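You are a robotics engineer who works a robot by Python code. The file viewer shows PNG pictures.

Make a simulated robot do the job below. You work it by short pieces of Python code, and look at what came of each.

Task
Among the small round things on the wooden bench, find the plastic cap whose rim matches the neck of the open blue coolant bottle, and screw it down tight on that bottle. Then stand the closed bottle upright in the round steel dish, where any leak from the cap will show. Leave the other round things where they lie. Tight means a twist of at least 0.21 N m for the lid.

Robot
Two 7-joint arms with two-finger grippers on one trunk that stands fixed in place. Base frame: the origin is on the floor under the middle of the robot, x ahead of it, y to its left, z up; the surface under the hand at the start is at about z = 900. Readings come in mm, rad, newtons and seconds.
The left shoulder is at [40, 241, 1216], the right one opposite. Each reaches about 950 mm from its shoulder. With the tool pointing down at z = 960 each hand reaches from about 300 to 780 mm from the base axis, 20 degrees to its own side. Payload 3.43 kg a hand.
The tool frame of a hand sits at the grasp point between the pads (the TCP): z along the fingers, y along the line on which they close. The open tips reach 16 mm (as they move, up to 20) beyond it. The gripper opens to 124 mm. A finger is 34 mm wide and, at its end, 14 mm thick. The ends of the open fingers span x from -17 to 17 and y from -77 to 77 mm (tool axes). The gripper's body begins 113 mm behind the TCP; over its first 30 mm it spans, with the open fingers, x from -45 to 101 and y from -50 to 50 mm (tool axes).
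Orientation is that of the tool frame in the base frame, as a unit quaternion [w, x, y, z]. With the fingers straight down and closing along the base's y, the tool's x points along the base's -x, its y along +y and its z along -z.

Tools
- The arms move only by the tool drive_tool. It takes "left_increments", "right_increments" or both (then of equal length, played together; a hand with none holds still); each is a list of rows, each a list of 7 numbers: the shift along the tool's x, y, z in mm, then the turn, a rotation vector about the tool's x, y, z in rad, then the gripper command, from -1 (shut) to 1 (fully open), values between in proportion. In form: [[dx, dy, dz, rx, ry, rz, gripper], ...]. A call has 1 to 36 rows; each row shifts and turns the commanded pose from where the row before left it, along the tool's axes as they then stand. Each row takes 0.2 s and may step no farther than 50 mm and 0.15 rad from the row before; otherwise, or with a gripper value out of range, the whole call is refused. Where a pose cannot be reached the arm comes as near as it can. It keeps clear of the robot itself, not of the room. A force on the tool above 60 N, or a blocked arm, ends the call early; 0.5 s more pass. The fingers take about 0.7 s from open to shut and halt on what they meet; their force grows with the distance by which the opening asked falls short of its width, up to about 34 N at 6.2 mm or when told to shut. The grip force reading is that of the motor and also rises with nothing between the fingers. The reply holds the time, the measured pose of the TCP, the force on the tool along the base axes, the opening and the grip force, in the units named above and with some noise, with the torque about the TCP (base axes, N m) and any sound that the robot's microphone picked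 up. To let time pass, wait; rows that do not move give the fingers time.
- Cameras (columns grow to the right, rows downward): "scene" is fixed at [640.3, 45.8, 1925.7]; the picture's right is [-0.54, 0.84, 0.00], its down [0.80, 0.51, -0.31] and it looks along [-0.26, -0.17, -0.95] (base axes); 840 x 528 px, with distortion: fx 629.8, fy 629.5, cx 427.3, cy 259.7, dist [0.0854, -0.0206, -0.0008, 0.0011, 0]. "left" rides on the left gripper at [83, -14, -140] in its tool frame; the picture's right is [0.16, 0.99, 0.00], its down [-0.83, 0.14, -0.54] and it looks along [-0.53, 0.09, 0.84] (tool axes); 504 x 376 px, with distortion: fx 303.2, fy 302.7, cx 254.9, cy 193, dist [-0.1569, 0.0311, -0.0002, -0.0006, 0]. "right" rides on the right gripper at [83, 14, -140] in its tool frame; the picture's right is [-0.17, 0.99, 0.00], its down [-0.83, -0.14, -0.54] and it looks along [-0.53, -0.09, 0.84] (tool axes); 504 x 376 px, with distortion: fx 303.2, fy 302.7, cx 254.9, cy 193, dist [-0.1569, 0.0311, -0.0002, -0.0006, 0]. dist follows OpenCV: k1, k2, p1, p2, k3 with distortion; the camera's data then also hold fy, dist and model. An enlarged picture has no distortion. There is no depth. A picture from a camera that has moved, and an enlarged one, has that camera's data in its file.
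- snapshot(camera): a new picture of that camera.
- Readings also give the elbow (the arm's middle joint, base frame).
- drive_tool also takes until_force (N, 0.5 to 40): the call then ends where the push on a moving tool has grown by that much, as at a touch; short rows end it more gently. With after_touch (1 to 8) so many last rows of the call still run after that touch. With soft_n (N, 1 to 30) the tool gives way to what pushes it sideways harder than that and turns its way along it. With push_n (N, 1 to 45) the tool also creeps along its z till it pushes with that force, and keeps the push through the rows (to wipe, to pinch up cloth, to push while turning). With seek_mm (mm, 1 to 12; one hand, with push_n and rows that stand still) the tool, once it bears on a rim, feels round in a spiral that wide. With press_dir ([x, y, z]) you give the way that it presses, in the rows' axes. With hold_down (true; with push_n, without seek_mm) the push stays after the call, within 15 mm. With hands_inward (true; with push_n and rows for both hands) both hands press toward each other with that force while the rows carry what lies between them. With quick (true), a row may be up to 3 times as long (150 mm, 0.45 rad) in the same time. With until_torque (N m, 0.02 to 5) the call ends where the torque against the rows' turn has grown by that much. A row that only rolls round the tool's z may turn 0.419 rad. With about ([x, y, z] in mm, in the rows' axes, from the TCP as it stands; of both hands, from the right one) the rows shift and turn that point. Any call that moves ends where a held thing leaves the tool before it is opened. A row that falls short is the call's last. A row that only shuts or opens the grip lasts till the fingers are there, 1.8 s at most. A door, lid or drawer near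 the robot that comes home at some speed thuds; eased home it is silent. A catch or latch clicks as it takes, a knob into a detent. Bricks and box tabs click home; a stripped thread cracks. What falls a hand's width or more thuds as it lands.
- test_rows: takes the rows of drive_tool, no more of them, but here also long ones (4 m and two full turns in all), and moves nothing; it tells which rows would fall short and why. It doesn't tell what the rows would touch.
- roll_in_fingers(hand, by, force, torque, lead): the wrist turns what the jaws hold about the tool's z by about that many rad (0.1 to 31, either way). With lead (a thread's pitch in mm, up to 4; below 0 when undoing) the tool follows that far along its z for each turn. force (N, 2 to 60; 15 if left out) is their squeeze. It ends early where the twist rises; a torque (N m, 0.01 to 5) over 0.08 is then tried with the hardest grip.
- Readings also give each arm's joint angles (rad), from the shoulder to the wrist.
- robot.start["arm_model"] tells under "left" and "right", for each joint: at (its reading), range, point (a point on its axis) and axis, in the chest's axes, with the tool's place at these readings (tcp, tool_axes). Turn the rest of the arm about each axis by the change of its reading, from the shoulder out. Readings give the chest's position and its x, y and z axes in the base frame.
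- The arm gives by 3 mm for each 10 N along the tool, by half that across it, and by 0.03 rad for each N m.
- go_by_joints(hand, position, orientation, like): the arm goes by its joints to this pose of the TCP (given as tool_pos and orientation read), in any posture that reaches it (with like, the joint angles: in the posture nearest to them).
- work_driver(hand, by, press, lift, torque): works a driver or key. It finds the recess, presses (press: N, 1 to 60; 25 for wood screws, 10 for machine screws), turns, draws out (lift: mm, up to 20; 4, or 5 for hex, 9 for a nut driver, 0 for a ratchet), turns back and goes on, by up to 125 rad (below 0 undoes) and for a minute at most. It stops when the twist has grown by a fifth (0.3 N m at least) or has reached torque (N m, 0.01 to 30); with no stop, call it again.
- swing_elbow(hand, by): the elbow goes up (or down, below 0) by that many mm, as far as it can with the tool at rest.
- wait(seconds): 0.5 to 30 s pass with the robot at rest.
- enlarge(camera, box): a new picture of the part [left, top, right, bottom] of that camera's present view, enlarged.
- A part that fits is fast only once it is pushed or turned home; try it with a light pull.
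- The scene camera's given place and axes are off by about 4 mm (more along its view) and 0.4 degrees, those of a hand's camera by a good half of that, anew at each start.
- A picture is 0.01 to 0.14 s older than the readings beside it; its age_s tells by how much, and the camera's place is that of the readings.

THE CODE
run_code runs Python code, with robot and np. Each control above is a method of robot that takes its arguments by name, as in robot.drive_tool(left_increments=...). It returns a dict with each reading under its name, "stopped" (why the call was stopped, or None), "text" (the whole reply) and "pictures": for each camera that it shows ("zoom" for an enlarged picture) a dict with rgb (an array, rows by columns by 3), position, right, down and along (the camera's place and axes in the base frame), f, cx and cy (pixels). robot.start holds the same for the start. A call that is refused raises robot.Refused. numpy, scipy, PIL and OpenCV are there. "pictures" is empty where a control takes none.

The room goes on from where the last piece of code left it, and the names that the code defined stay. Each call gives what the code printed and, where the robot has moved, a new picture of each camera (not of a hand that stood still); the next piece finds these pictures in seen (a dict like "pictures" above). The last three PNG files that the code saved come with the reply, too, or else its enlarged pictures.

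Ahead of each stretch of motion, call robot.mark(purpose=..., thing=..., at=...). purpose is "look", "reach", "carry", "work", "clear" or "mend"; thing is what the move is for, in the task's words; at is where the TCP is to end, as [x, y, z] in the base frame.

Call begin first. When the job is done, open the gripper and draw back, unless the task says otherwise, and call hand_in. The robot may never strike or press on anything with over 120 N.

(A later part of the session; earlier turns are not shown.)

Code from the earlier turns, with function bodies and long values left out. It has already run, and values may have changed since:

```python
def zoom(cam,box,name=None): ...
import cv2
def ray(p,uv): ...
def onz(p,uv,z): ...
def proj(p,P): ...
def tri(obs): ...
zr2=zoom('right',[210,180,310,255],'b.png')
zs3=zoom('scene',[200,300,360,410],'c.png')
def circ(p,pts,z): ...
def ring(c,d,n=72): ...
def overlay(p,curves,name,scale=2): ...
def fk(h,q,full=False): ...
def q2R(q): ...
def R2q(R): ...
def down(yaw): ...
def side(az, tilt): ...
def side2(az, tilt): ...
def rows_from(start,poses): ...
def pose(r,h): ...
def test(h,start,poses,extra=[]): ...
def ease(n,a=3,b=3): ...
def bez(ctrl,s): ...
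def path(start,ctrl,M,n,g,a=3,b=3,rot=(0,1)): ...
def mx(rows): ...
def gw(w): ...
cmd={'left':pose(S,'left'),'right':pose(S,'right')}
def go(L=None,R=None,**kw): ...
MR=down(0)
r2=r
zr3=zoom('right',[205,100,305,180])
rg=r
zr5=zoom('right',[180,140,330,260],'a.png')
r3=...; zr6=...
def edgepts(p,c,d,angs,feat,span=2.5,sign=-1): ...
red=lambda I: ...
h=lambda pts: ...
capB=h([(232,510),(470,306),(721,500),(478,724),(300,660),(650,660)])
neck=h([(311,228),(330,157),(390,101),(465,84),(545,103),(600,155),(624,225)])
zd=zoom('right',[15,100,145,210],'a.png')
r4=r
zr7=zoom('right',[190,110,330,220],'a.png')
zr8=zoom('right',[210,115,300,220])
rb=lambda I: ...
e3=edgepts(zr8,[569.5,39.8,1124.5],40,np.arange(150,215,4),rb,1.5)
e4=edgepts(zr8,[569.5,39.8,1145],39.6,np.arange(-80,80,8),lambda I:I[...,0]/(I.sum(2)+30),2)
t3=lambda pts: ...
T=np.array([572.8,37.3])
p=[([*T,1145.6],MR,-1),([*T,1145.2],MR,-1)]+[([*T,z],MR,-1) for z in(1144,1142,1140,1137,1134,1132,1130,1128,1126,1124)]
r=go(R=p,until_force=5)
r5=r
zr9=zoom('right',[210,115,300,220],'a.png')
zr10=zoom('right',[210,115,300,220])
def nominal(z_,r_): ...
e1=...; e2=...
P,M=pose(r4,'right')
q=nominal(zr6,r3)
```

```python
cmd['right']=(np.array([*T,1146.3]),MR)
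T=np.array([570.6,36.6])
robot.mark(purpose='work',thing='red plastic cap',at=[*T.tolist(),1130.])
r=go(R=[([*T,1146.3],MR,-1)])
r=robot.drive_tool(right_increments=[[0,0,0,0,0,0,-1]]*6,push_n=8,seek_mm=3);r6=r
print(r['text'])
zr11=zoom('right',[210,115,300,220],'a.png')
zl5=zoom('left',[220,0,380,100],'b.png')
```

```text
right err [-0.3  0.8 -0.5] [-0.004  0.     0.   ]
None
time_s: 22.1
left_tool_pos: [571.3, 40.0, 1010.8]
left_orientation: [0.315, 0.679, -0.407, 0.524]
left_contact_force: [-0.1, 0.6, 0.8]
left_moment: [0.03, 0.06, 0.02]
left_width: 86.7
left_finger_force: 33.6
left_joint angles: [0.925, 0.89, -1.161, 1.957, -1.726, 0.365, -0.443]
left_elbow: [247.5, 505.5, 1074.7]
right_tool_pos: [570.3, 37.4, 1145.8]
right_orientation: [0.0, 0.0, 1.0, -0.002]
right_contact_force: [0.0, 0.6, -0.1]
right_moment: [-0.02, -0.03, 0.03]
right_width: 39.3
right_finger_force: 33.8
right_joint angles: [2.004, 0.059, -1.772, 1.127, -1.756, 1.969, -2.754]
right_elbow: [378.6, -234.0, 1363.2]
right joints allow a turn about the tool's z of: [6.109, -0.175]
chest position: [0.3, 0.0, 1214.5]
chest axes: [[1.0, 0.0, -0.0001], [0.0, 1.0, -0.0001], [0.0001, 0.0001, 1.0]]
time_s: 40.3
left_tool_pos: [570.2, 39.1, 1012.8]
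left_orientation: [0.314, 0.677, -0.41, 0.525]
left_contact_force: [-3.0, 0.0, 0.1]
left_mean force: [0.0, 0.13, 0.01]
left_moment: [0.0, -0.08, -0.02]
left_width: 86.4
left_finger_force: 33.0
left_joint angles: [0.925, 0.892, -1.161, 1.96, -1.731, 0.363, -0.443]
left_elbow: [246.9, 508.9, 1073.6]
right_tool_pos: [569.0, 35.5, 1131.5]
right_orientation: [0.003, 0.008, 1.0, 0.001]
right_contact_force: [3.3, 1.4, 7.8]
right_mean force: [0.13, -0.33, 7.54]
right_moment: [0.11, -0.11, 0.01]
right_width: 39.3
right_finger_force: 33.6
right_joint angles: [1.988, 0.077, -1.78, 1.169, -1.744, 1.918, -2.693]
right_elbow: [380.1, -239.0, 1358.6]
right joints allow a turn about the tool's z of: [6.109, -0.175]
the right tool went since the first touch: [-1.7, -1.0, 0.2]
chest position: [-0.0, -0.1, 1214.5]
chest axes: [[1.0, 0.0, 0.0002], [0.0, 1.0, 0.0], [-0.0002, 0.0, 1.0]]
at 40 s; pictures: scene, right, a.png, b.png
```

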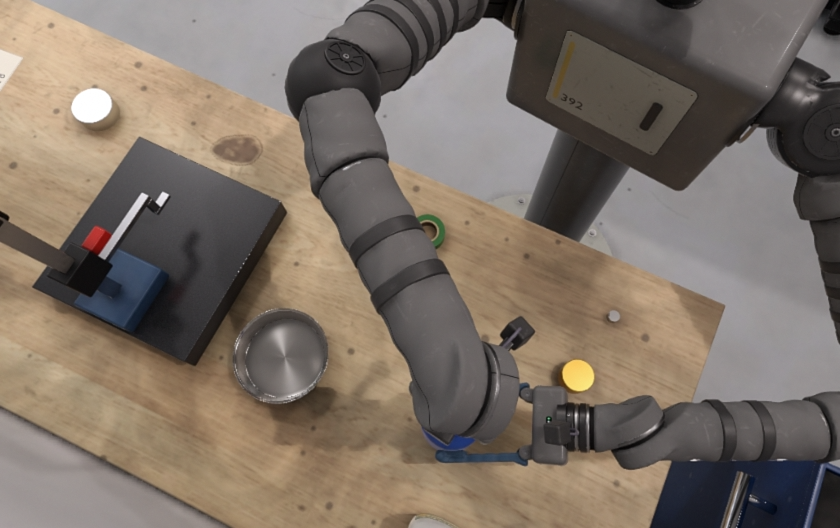

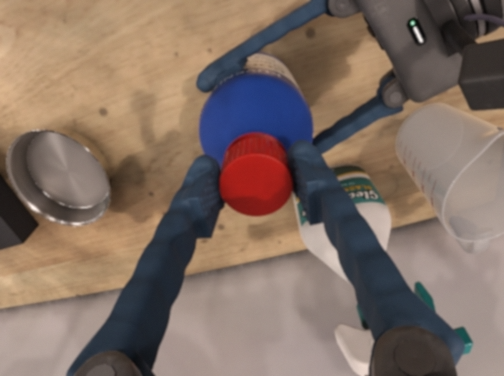

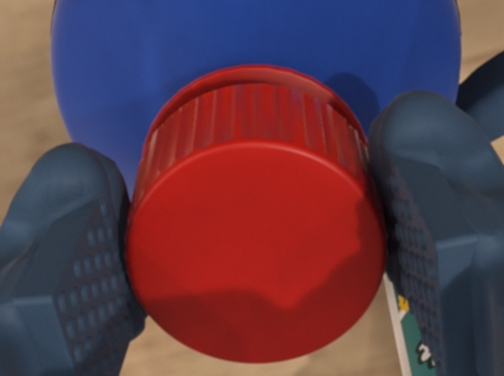

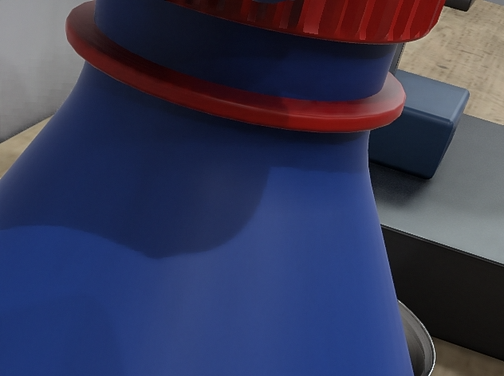

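```python
rows=[[-1.4,1.0,0,0,0,0.08,-1],[0,0,0,0,0,0.15,-1]]+[[0,0,0,0,0,0.2,-1]]*27+[[0,0,0,0,0,0.1,-1]]
t=robot.test_rows(right_increments=rows)['text'];print(t,sum(x[5] for x in rows))
if t.startswith('every'):
    robot.mark(purpose='work',thing='red plastic cap',at=[570.4,36.6,1128.])
    r=robot.drive_tool(right_increments=rows,push_n=6,until_torque=0.15);r7=r
    print(r['text'])
    zl6=zoom('left',[220,0,380,100],'b.png')
```

```text
every row is in reach 5.73
time_s: 45.7
left_tool_pos: [571.7, 39.4, 1013.4]
left_orientation: [0.316, 0.679, -0.406, 0.524]
left_contact_force: [-2.7, -0.9, 0.5]
left_moment: [0.01, 0.07, 0.33]
left_width: 86.4
left_finger_force: 33.5
left_joint angles: [0.923, 0.892, -1.161, 1.958, -1.731, 0.361, -0.433]
left_elbow: [246.9, 508.9, 1073.6]
right_tool_pos: [571.3, 37.5, 1127.6]
right_orientation: [-0.003, 0.792, -0.611, 0.002]
right_contact_force: [1.7, 1.8, 0.0]
right_moment: [0.03, 0.05, -0.26]
right_width: 39.3
right_finger_force: 33.7
right_joint angles: [1.873, 0.086, -1.593, 1.162, -2.004, 2.082, 1.696]
right_elbow: [390.7, -242.7, 1324.7]
right joints allow a turn about the tool's z of: [1.396, -4.712]
chest position: [0.2, -0.1, 1214.5]
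chest axes: [[1.0, 0.0, 0.0], [0.0, 1.0, 0.0], [0.0, 0.0, 1.0]]
stopped in row 25 (right hand): the torque grew by the amount asked; the commanded pose is now the measured one
at 46 s; pictures: scene, right, b.png
```

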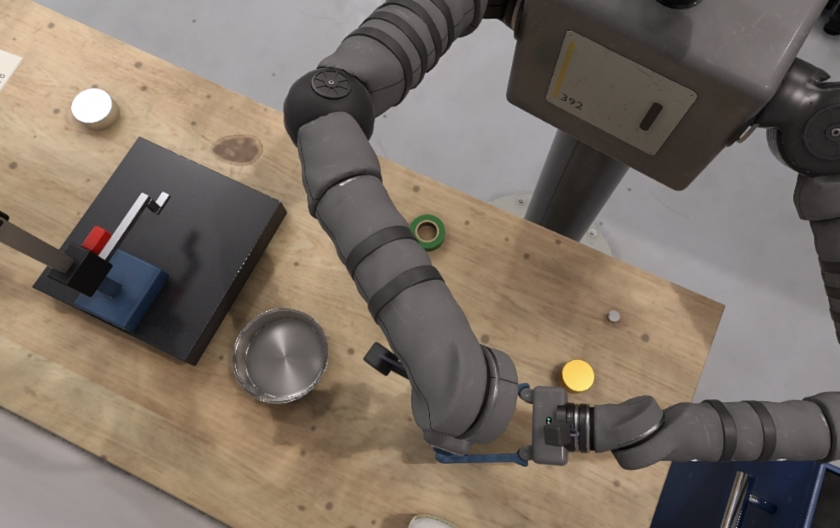

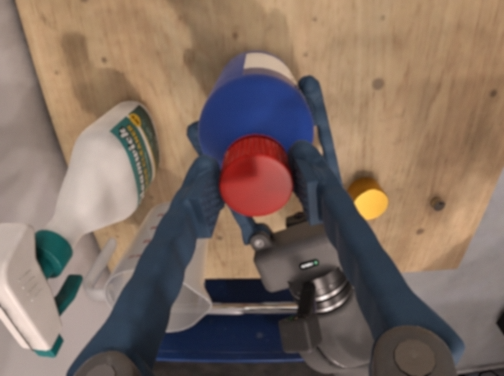

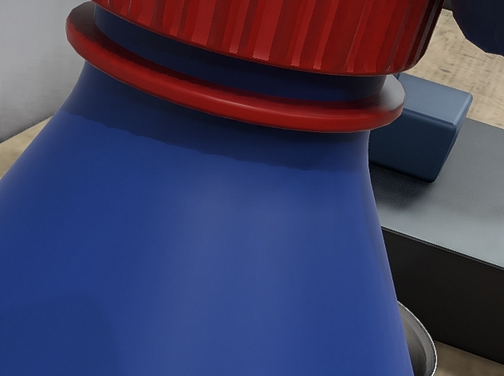

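```python
def yaw(r,h='right'):
    M=pose(r,h)[1];return np.arctan2(M[1,1],M[0,1])
def brief(r):
    print(r['stopped'],{k:v for k,v in r.items() if any(s in k for s in('moment','force','tool_pos','sound','width'))},'yaw',round(yaw(r),3),round(yaw(r,'left'),3))
    print([l for l in r['text'].splitlines() if not l.startswith(('left','right','chest','time'))])
brief(r7)
r=robot.drive_tool(right_increments=[[0,0,0,0,0,0.015,-1]]*3+[[0,0,0,0,0,0,-1]]*2);brief(r)
zl7=zoom('left',[220,0,380,100],'b.png')
```

```text
stopped in row 25 (right hand): the torque grew by the amount asked; the commanded pose is now the measured one {'left_tool_pos': [571.7, 39.4, 1013.4], 'left_contact_force': [-2.7, -0.9, 0.5], 'left_moment': [0.01, 0.07, 0.33], 'left_width': 86.4, 'left_finger_force': 33.5, 'right_tool_pos': [571.3, 37.5, 1127.6], 'right_contact_force': [1.7, 1.8, 0.0], 'right_moment': [0.03, 0.05, -0.26], 'right_width': 39.3, 'right_finger_force': 33.7} yaw -2.885 -2.651
['stopped in row 25 (right hand): the torque grew by the amount asked; the commanded pose is now the measured one']
None {'left_tool_pos': [571.5, 39.1, 1013.4], 'left_contact_force': [1.8, 1.5, -0.1], 'left_mean force': [2.14, 1.52, 0.02], 'left_moment': [-0.08, 0.12, -0.29], 'left_width': 86.4, 'left_finger_force': 33.0, 'right_tool_pos': [571.0, 37.4, 1127.6], 'right_contact_force': [-0.5, -1.8, 1.4], 'right_mean force': [-0.64, -1.53, 0.46], 'right_moment': [0.01, 0.03, 0.23], 'right_width': 39.3, 'right_finger_force': 33.6} yaw -2.909 -2.662
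[]
at 47 s; pictures: scene, b.png
```

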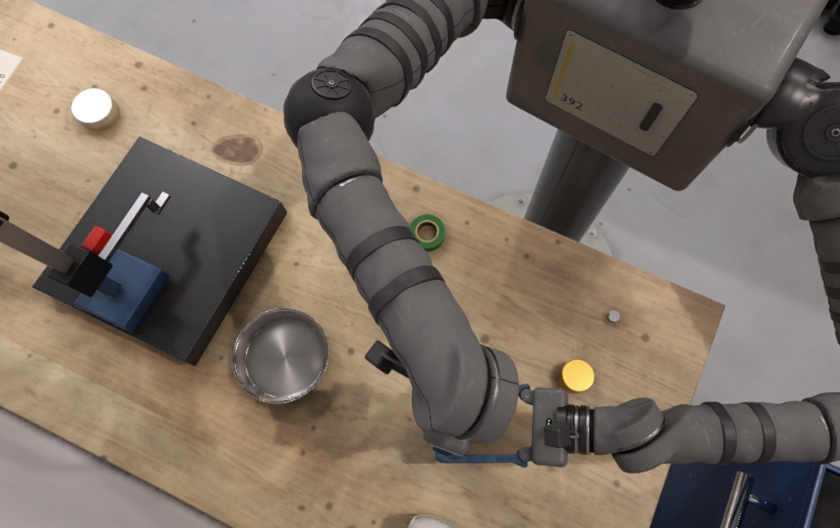

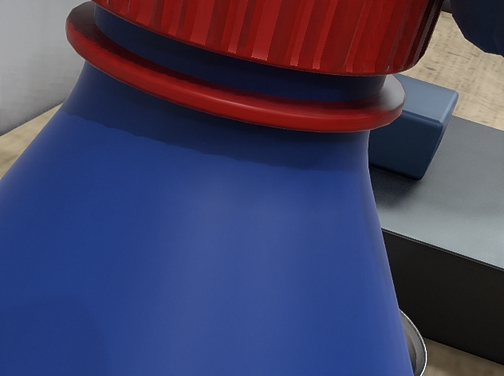

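```python
r=robot.drive_tool(right_increments=[[0,0,0,0,0,0.014,-1]]+[[0,0,0,0,0,0,-1]]*2);brief(r);r8=r
zl8=zoom('left',[220,0,380,100],'b.png')
for a,b in((zl6,zl7),(zl7,zl8)):
    A=a['rgb'][5:50,200:340,0].astype(np.float32);Bb=b['rgb'][5:50,200:340,0].astype(np.float32)
    print(cv2.phaseCorrelate(A,Bb,cv2.createHanningWindow(A.shape[::-1],cv2.CV_32F)))
print('dish',tri([(zs3,(442,274.5)),(zr2,(253,163)),(zd,(291,187))]),[onz(p_,uv,903) for p_,uv in[(zs3,(442,274.5)),(zr2,(253,163)),(zd,(291,187))]])
```

```text
None {'left_tool_pos': [571.5, 39.1, 1013.4], 'left_contact_force': [1.9, 1.7, 0.7], 'left_mean force': [2.08, 1.3, -0.03], 'left_moment': [-0.03, 0.09, -0.29], 'left_width': 86.4, 'left_finger_force': 32.7, 'right_tool_pos': [571.0, 37.3, 1127.6], 'right_contact_force': [-0.9, -0.4, -0.6], 'right_mean force': [-0.45, -0.72, 0.31], 'right_moment': [-0.01, 0.01, 0.29], 'right_width': 39.3, 'right_finger_force': 34.0} yaw -2.926 -2.663
[]
((-0.9850776973157309, -0.6191656714966243), 0.5202230234204986)
((-3.2776907750120756, 0.14623140949937508), 0.4543601000750506)
dish (array([ 623.328, -237.549,  918.447]), [3.27, 3.22, 0.55]) [array([ 622.182, -238.575,  903.   ]), array([ 635.38 , -242.988,  903.   ]), array([ 629.174, -248.54 ,  903.   ])]
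at 48 s; pictures: scene, b.png
```

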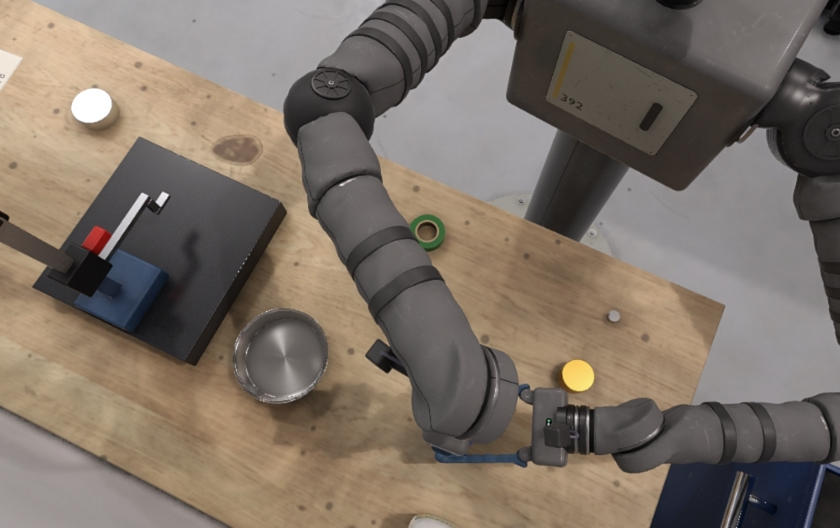

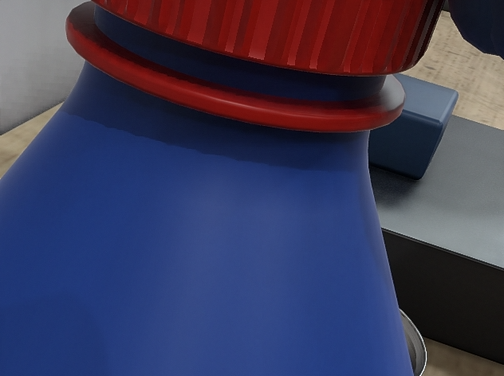

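```python
cmd['right']=pose(r8,'right');P,M=cmd['right']
E=np.array([330,-210,1320.])
p=[(P,M,gw(66))]+path(cmd['right'],[P+[0,0,130],[500,-40,1300],E],M,13,gw(66))
rr=rows_from(cmd['right'],p);print(mx(rr));print(np.array([q[0] for q in p[:6]]).round())
t=robot.test_rows(right_increments=rr)['text'];print(t)
if t.startswith('every'):
    robot.mark(purpose='clear',thing='red plastic cap',at=E.tolist())
    r=go(R=p);r9=r
    zl9=zoom('left',[220,0,380,100],'a.png')
    A=zl8['rgb'][5:50,200:340,0].astype(np.float32);Bb=zl9['rgb'][5:50,200:340,0].astype(np.float32)
    print(cv2.phaseCorrelate(A,Bb,cv2.createHanningWindow(A.shape[::-1],cv2.CV_32F)))
    zs9=zoom('scene',[400,360,510,470],'b.png')
```

```text
(14, np.float64(44.0), np.float64(0.0))
[[ 571.   37. 1128.]
 [ 571.   37. 1139.]
 [ 569.   35. 1160.]
 [ 563.   29. 1192.]
 [ 547.   12. 1229.]
 [ 524.  -13. 1257.]]
every row is in reach
right err [-1.9  0.4 -0.4] [ 0.     0.    -0.006]
None
time_s: 51.5
left_tool_pos: [571.4, 39.5, 1013.3]
left_orientation: [0.318, 0.678, -0.408, 0.521]
left_contact_force: [-0.7, -0.2, 0.4]
left_moment: [-0.03, 0.12, -0.03]
left_width: 86.4
left_finger_force: 33.2
left_joint angles: [0.923, 0.89, -1.159, 1.953, -1.691, 0.368, -0.475]
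left_elbow: [246.9, 508.9, 1073.6]
right_tool_pos: [328.1, -209.6, 1319.6]
right_orientation: [-0.002, 0.777, -0.629, 0.001]
right_contact_force: [-0.8, 0.0, 0.2]
right_moment: [-0.01, -0.04, 0.0]
right_width: 65.7
right_finger_force: 0.1
right_joint angles: [2.391, 0.829, -1.492, 1.922, -1.812, 2.576, 1.602]
right_elbow: [223.3, -491.3, 1416.7]
right joints allow a turn about the tool's z of: [1.396, -4.538]
chest position: [0.2, -0.1, 1214.5]
chest axes: [[1.0, 0.0001, 0.0], [-0.0001, 1.0, 0.0], [0.0, 0.0, 1.0]]
((-0.08777066822635504, 1.5720332361973988), 0.5906524145308836)
at 52 s; pictures: scene, right, a.png, b.png
```

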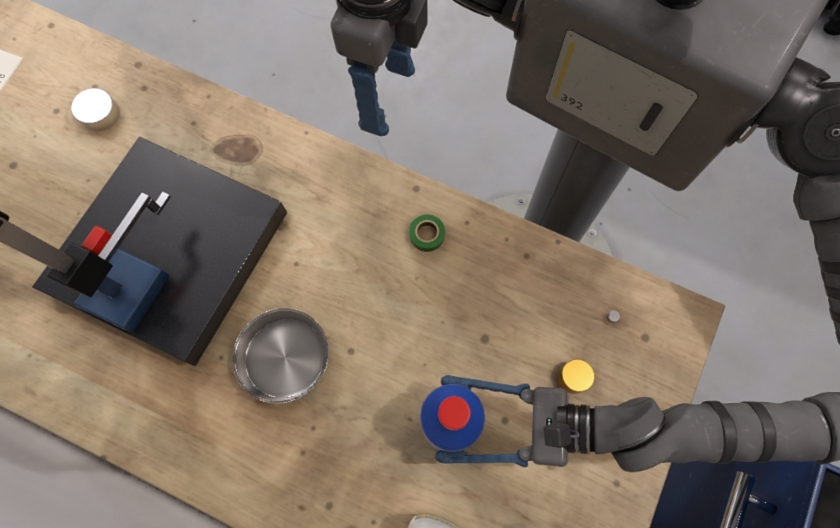

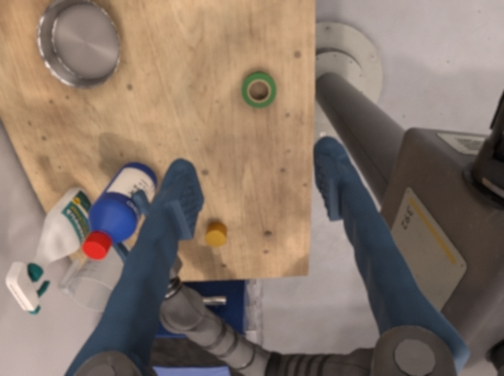

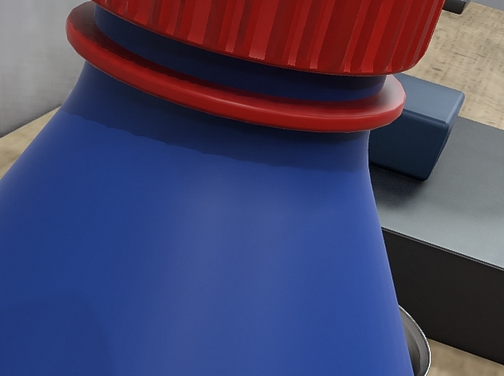

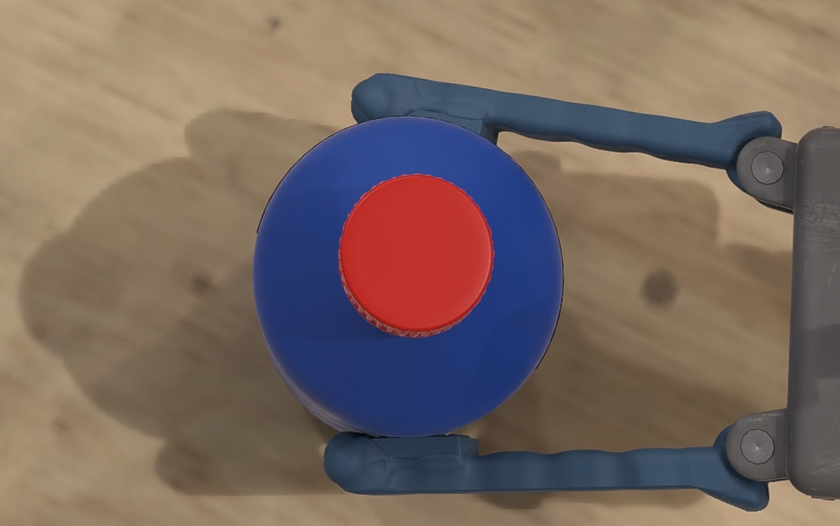

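```python
cmd['left']=pose(r9,'left');P,M=cmd['left']
D=np.array([623.5,-238.5])
ctrl=[P+[0,0,135],P+[10,-60,95],[D[0]-10,D[1]+60,P[2]+90],[*D,P[2]+115],[*D,P[2]+42]]
p=path(cmd['left'],ctrl,M,18,-1,a=4,b=4)
rr=rows_from(cmd['left'],p);print(mx(rr))
print([(round(np.linalg.norm(q[0][:2]-D)),round(q[0][2]-P[2]+900)) for q in p])
tail=[(np.array([*D,P[2]]),M,-1),(np.array([*D,P[2]+10])-M[:,2]*110,M,1),(np.array([*D,P[2]+70])-M[:,2]*190,M,1)]
t=robot.test_rows(left_increments=rows_from(cmd['left'],p+tail))['text'];print(t)
ok=all((np.linalg.norm(q[0][:2]-D)>135 or np.linalg.norm(q[0][:2]-D)<15 or q[0][2]-P[2]>65) for q in p);print(ok)
if t.startswith('every') and ok:
    robot.mark(purpose='carry',thing='closed coolant bottle',at=[*D.tolist(),1018.])
    r=go(L=p);r10=r
    zs10=zoom('scene',[200,290,380,420],'b.png')
```

```text
(18, np.float64(26.9), np.float64(0.0))
[(283, 905), (282, 916), (281, 932), (276, 953), (262, 976), (239, 990), (213, 996), (186, 998), (159, 998), (132, 998), (105, 997), (78, 995), (52, 992), (26, 985), (8, 973), (2, 958), (0, 947), (0, 942)]
every row is in reach
True
left err [ 0.2 -0.4 -1.8] [-0.    -0.005 -0.002]
None
time_s: 55.5
left_tool_pos: [623.7, -238.9, 1053.5]
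left_orientation: [0.318, 0.677, -0.41, 0.523]
left_contact_force: [-0.7, 0.2, -8.5]
left_moment: [0.01, 0.01, 0.0]
left_width: 86.4
left_finger_force: 32.7
left_joint angles: [1.089, 0.15, -1.203, 1.501, -2.459, 0.569, 0.094]
left_elbow: [369.8, 266.8, 1053.3]
right_tool_pos: [328.2, -209.4, 1319.7]
right_orientation: [-0.001, 0.777, -0.629, 0.002]
right_contact_force: [0.3, -0.1, 0.0]
right_moment: [-0.02, 0.02, 0.01]
right_width: 65.7
right_finger_force: 0.0
right_joint angles: [2.391, 0.827, -1.492, 1.92, -1.812, 2.576, 1.602]
right_elbow: [223.3, -491.3, 1416.7]
left joints allow a turn about the tool's z of: [4.014, -2.269]
chest position: [0.5, -0.2, 1214.5]
chest axes: [[1.0, 0.0, -0.0003], [0.0, 1.0, 0.0001], [0.0003, -0.0001, 1.0]]
at 56 s; pictures: scene, left, b.png
```

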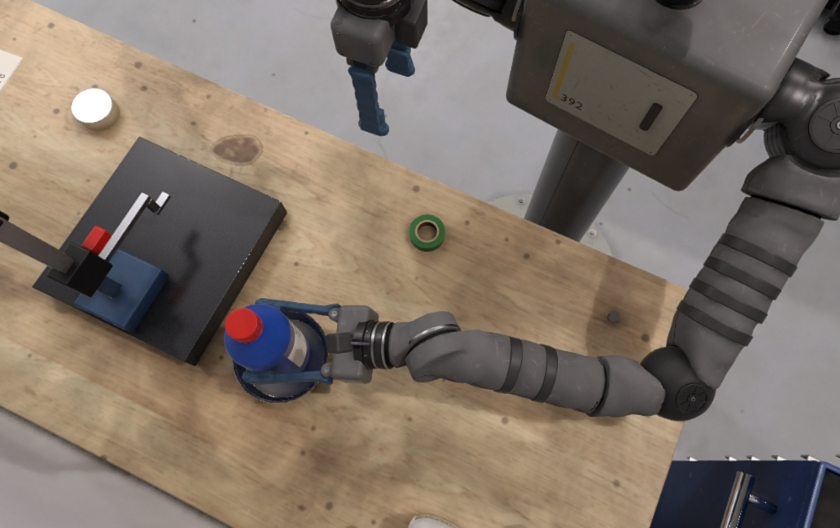

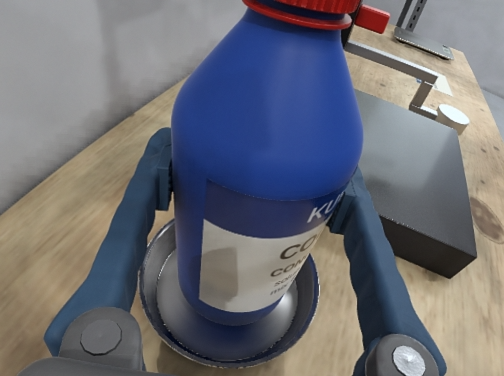

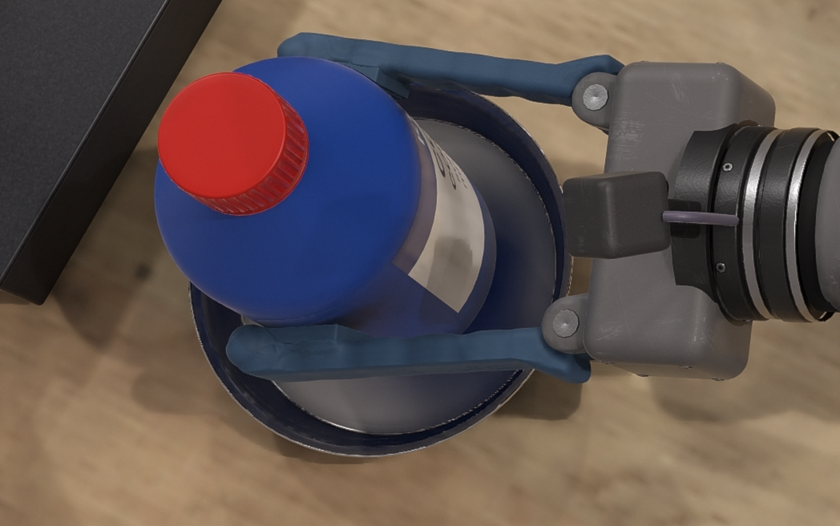

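```python
P,M=cmd['left']
zs_=[1050,1045,1040,1035,1031,1028,1025,1022.5,1020,1018,1016,1014,1012,1010,1008]
r=go(L=[(np.array([*D,z]),M,-1) for z in zs_],until_force=8);r11=r
```

```text
left err [ 1.  -0.4 19.1] [-0.002 -0.003  0.001]
stopped in row 10 (left hand): the force on the tool changed by as much as was asked; the commanded pose now lies on the row's line, as far along as the tool got
time_s: 57.9
left_tool_pos: [624.5, -238.9, 1027.1]
left_orientation: [0.318, 0.678, -0.408, 0.523]
left_contact_force: [-0.1, 0.7, -3.0]
left_moment: [-0.03, 0.09, -0.01]
left_width: 86.4
left_finger_force: 33.1
left_joint angles: [1.047, 0.147, -1.21, 1.471, -2.452, 0.522, 0.07]
left_elbow: [362.3, 263.9, 1042.5]
right_tool_pos: [328.0, -209.3, 1319.8]
right_orientation: [-0.001, 0.777, -0.629, 0.002]
right_contact_force: [0.5, 0.4, 0.3]
right_moment: [-0.02, 0.0, -0.02]
right_width: 65.7
right_finger_force: 0.1
right_joint angles: [2.391, 0.827, -1.492, 1.92, -1.812, 2.576, 1.602]
right_elbow: [223.3, -491.3, 1416.7]
left joints allow a turn about the tool's z of: [4.014, -2.269]
chest position: [0.3, -0.1, 1214.5]
chest axes: [[1.0, 0.0, -0.0001], [0.0, 1.0, 0.0], [0.0001, 0.0, 1.0]]
stopped in row 10 (left hand): the force on the tool changed by as much as was asked; the commanded pose now lies on the row's line, as far along as the tool got
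at 58 s; pictures: scene, left
```

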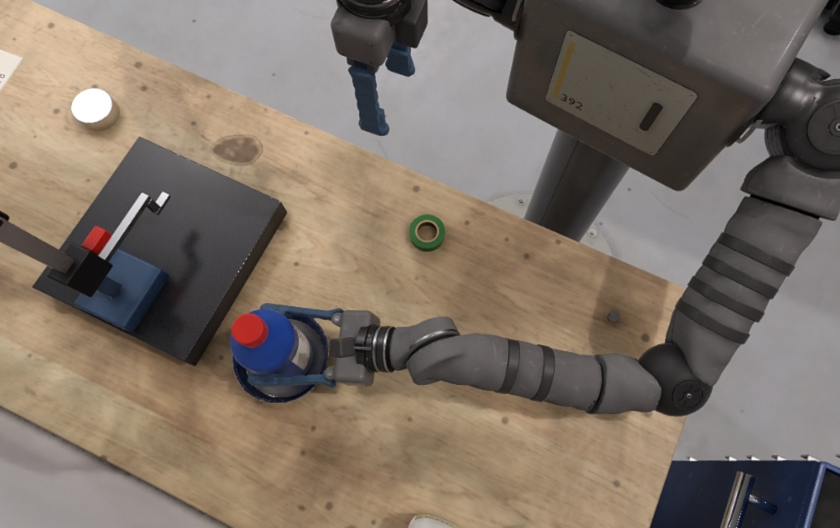

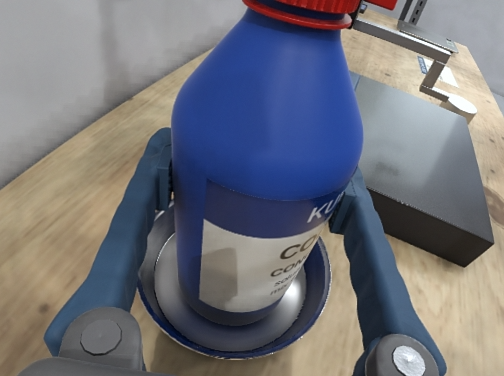

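```python
P,M=cmd['left'];P1_=P-[0,0,0.6]
E=P-M[:,2]*170+[0,0,55]
p=[(P1_,M,gw(84)),(P1_,M,gw(96)),(P1_,M,1)]+path((P1_,M),[P1_-M[:,2]*120,E],M,8,1,a=2,b=2)
rr=rows_from(cmd['left'],p);print(mx(rr))
t=robot.test_rows(left_increments=rr)['text'];print(t)
if t.startswith('every'):
    robot.mark(purpose='clear',thing='closed coolant bottle',at=E.tolist())
    r=go(L=p);r12=r
    zs11=zoom('scene',[200,300,360,410],'a.png')
    zl11=zoom('left',[130,0,380,260],'b.png')
    zr12=zoom('right',[0,0,170,130],'c.png')
```

```text
(11, np.float64(32.6), np.float64(0.0))
every row is in reach
left err [-0.712 -0.139 -1.02 ] [-0.002 -0.    -0.002]
None
time_s: 61.6
left_tool_pos: [547.4, -93.3, 1123.8]
left_orientation: [0.319, 0.677, -0.408, 0.523]
left_contact_force: [0.1, -0.3, -0.1]
left_moment: [0.0, 0.01, 0.02]
left_width: 123.5
left_finger_force: 0.1
left_joint angles: [1.073, 0.565, -1.072, 2.051, -2.44, 0.773, 0.168]
left_elbow: [329.8, 414.5, 1073.5]
right_tool_pos: [327.9, -209.3, 1319.8]
right_orientation: [-0.002, 0.777, -0.629, 0.001]
right_contact_force: [0.1, 0.0, -0.7]
right_moment: [0.03, 0.0, 0.01]
right_width: 65.7
right_finger_force: 0.1
right_joint angles: [2.391, 0.827, -1.492, 1.92, -1.812, 2.576, 1.602]
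right_elbow: [223.3, -491.3, 1416.7]
left joints allow a turn about the tool's z of: [4.189, -3.84]
chest position: [0.2, -0.1, 1214.5]
chest axes: [[1.0, 0.0, 0.0], [0.0, 1.0, 0.0], [0.0, 0.0, 1.0]]
at 62 s; pictures: scene, left, a.png, b.png, c.png
```

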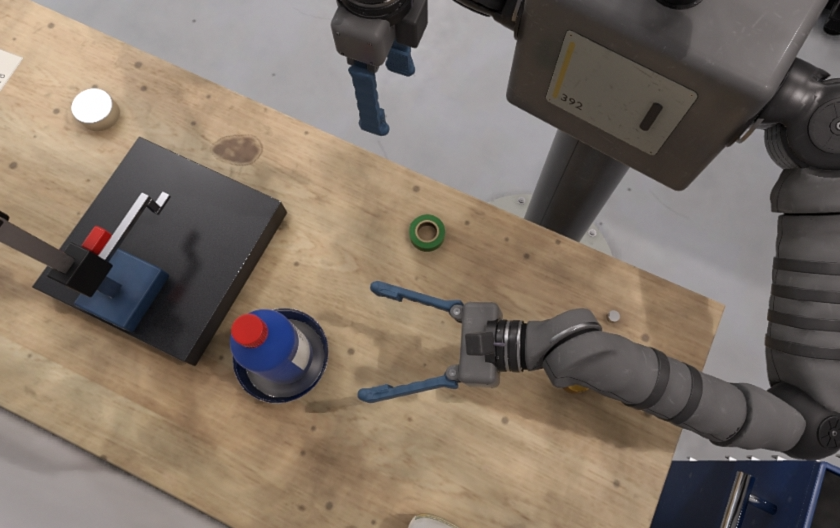

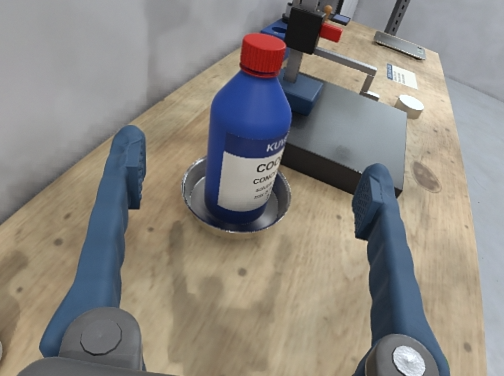

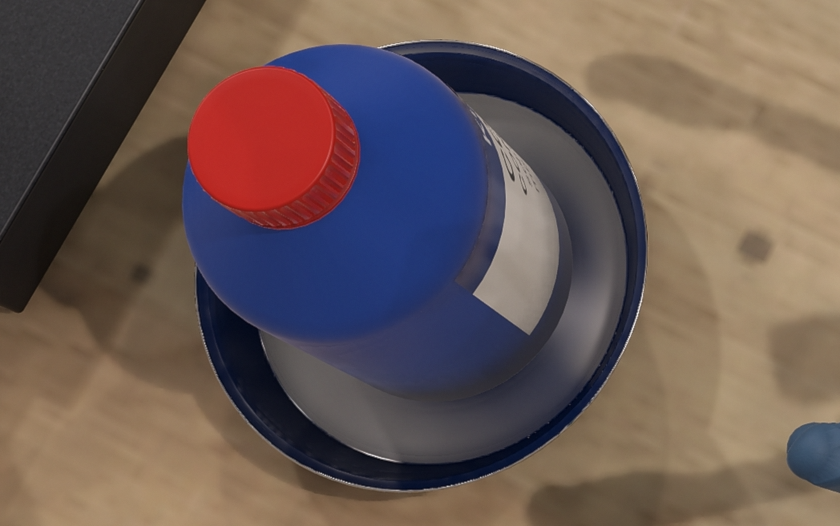

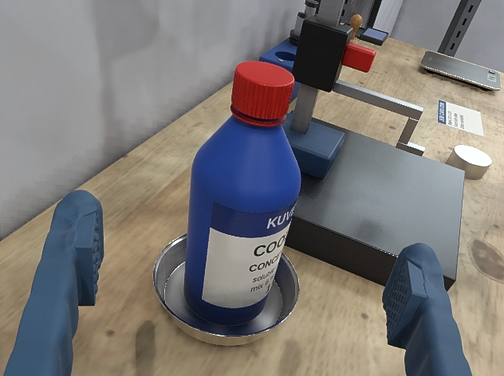

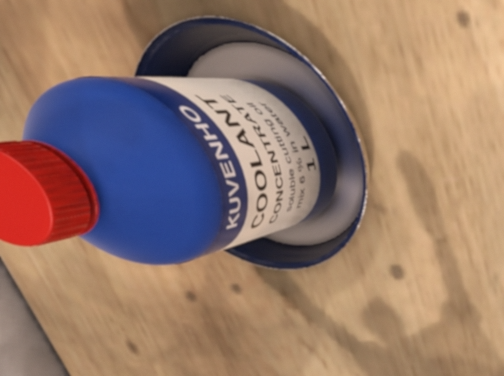

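```python
s=robot.snapshot(camera='right')['pictures']['right']
overlay(s,[ring([401.2,169.2,937],50),ring([320.2,-159,921],62)],'a.png')
print('cap top',tri([(zs11,(261,138.5)),(zl11,(265,74))]))
```

```text
cap top (array([ 622.533, -233.511, 1143.909]), [0.74, 0.74])
at 62 s; pictures: a.png
```

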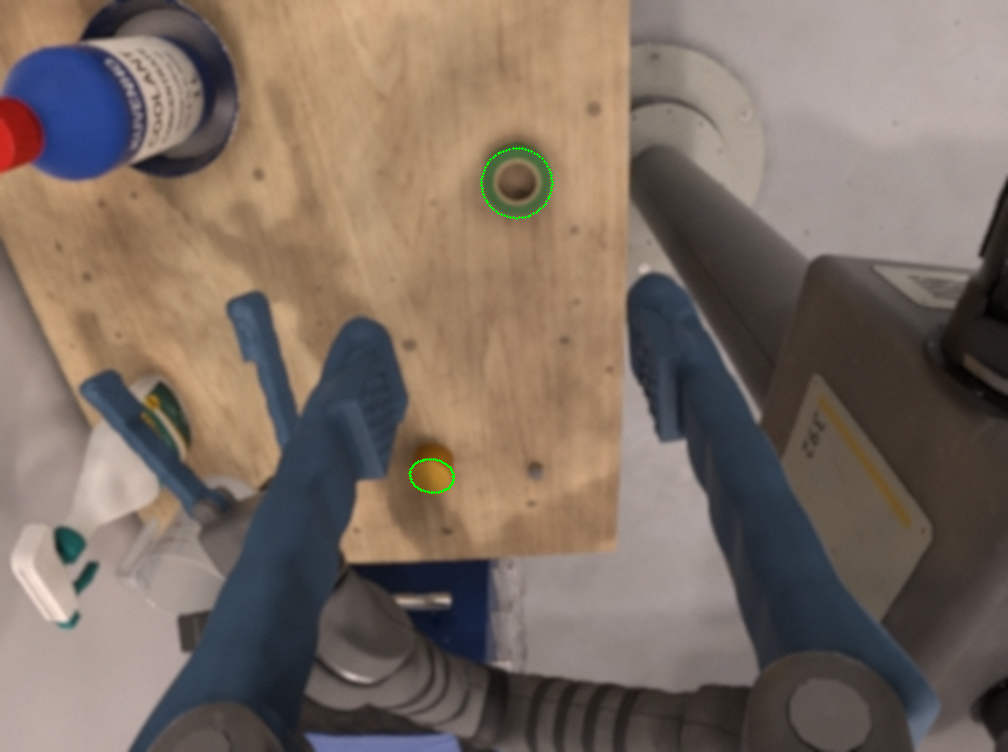

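Request:
hand_in()

```text
Handed in.
```

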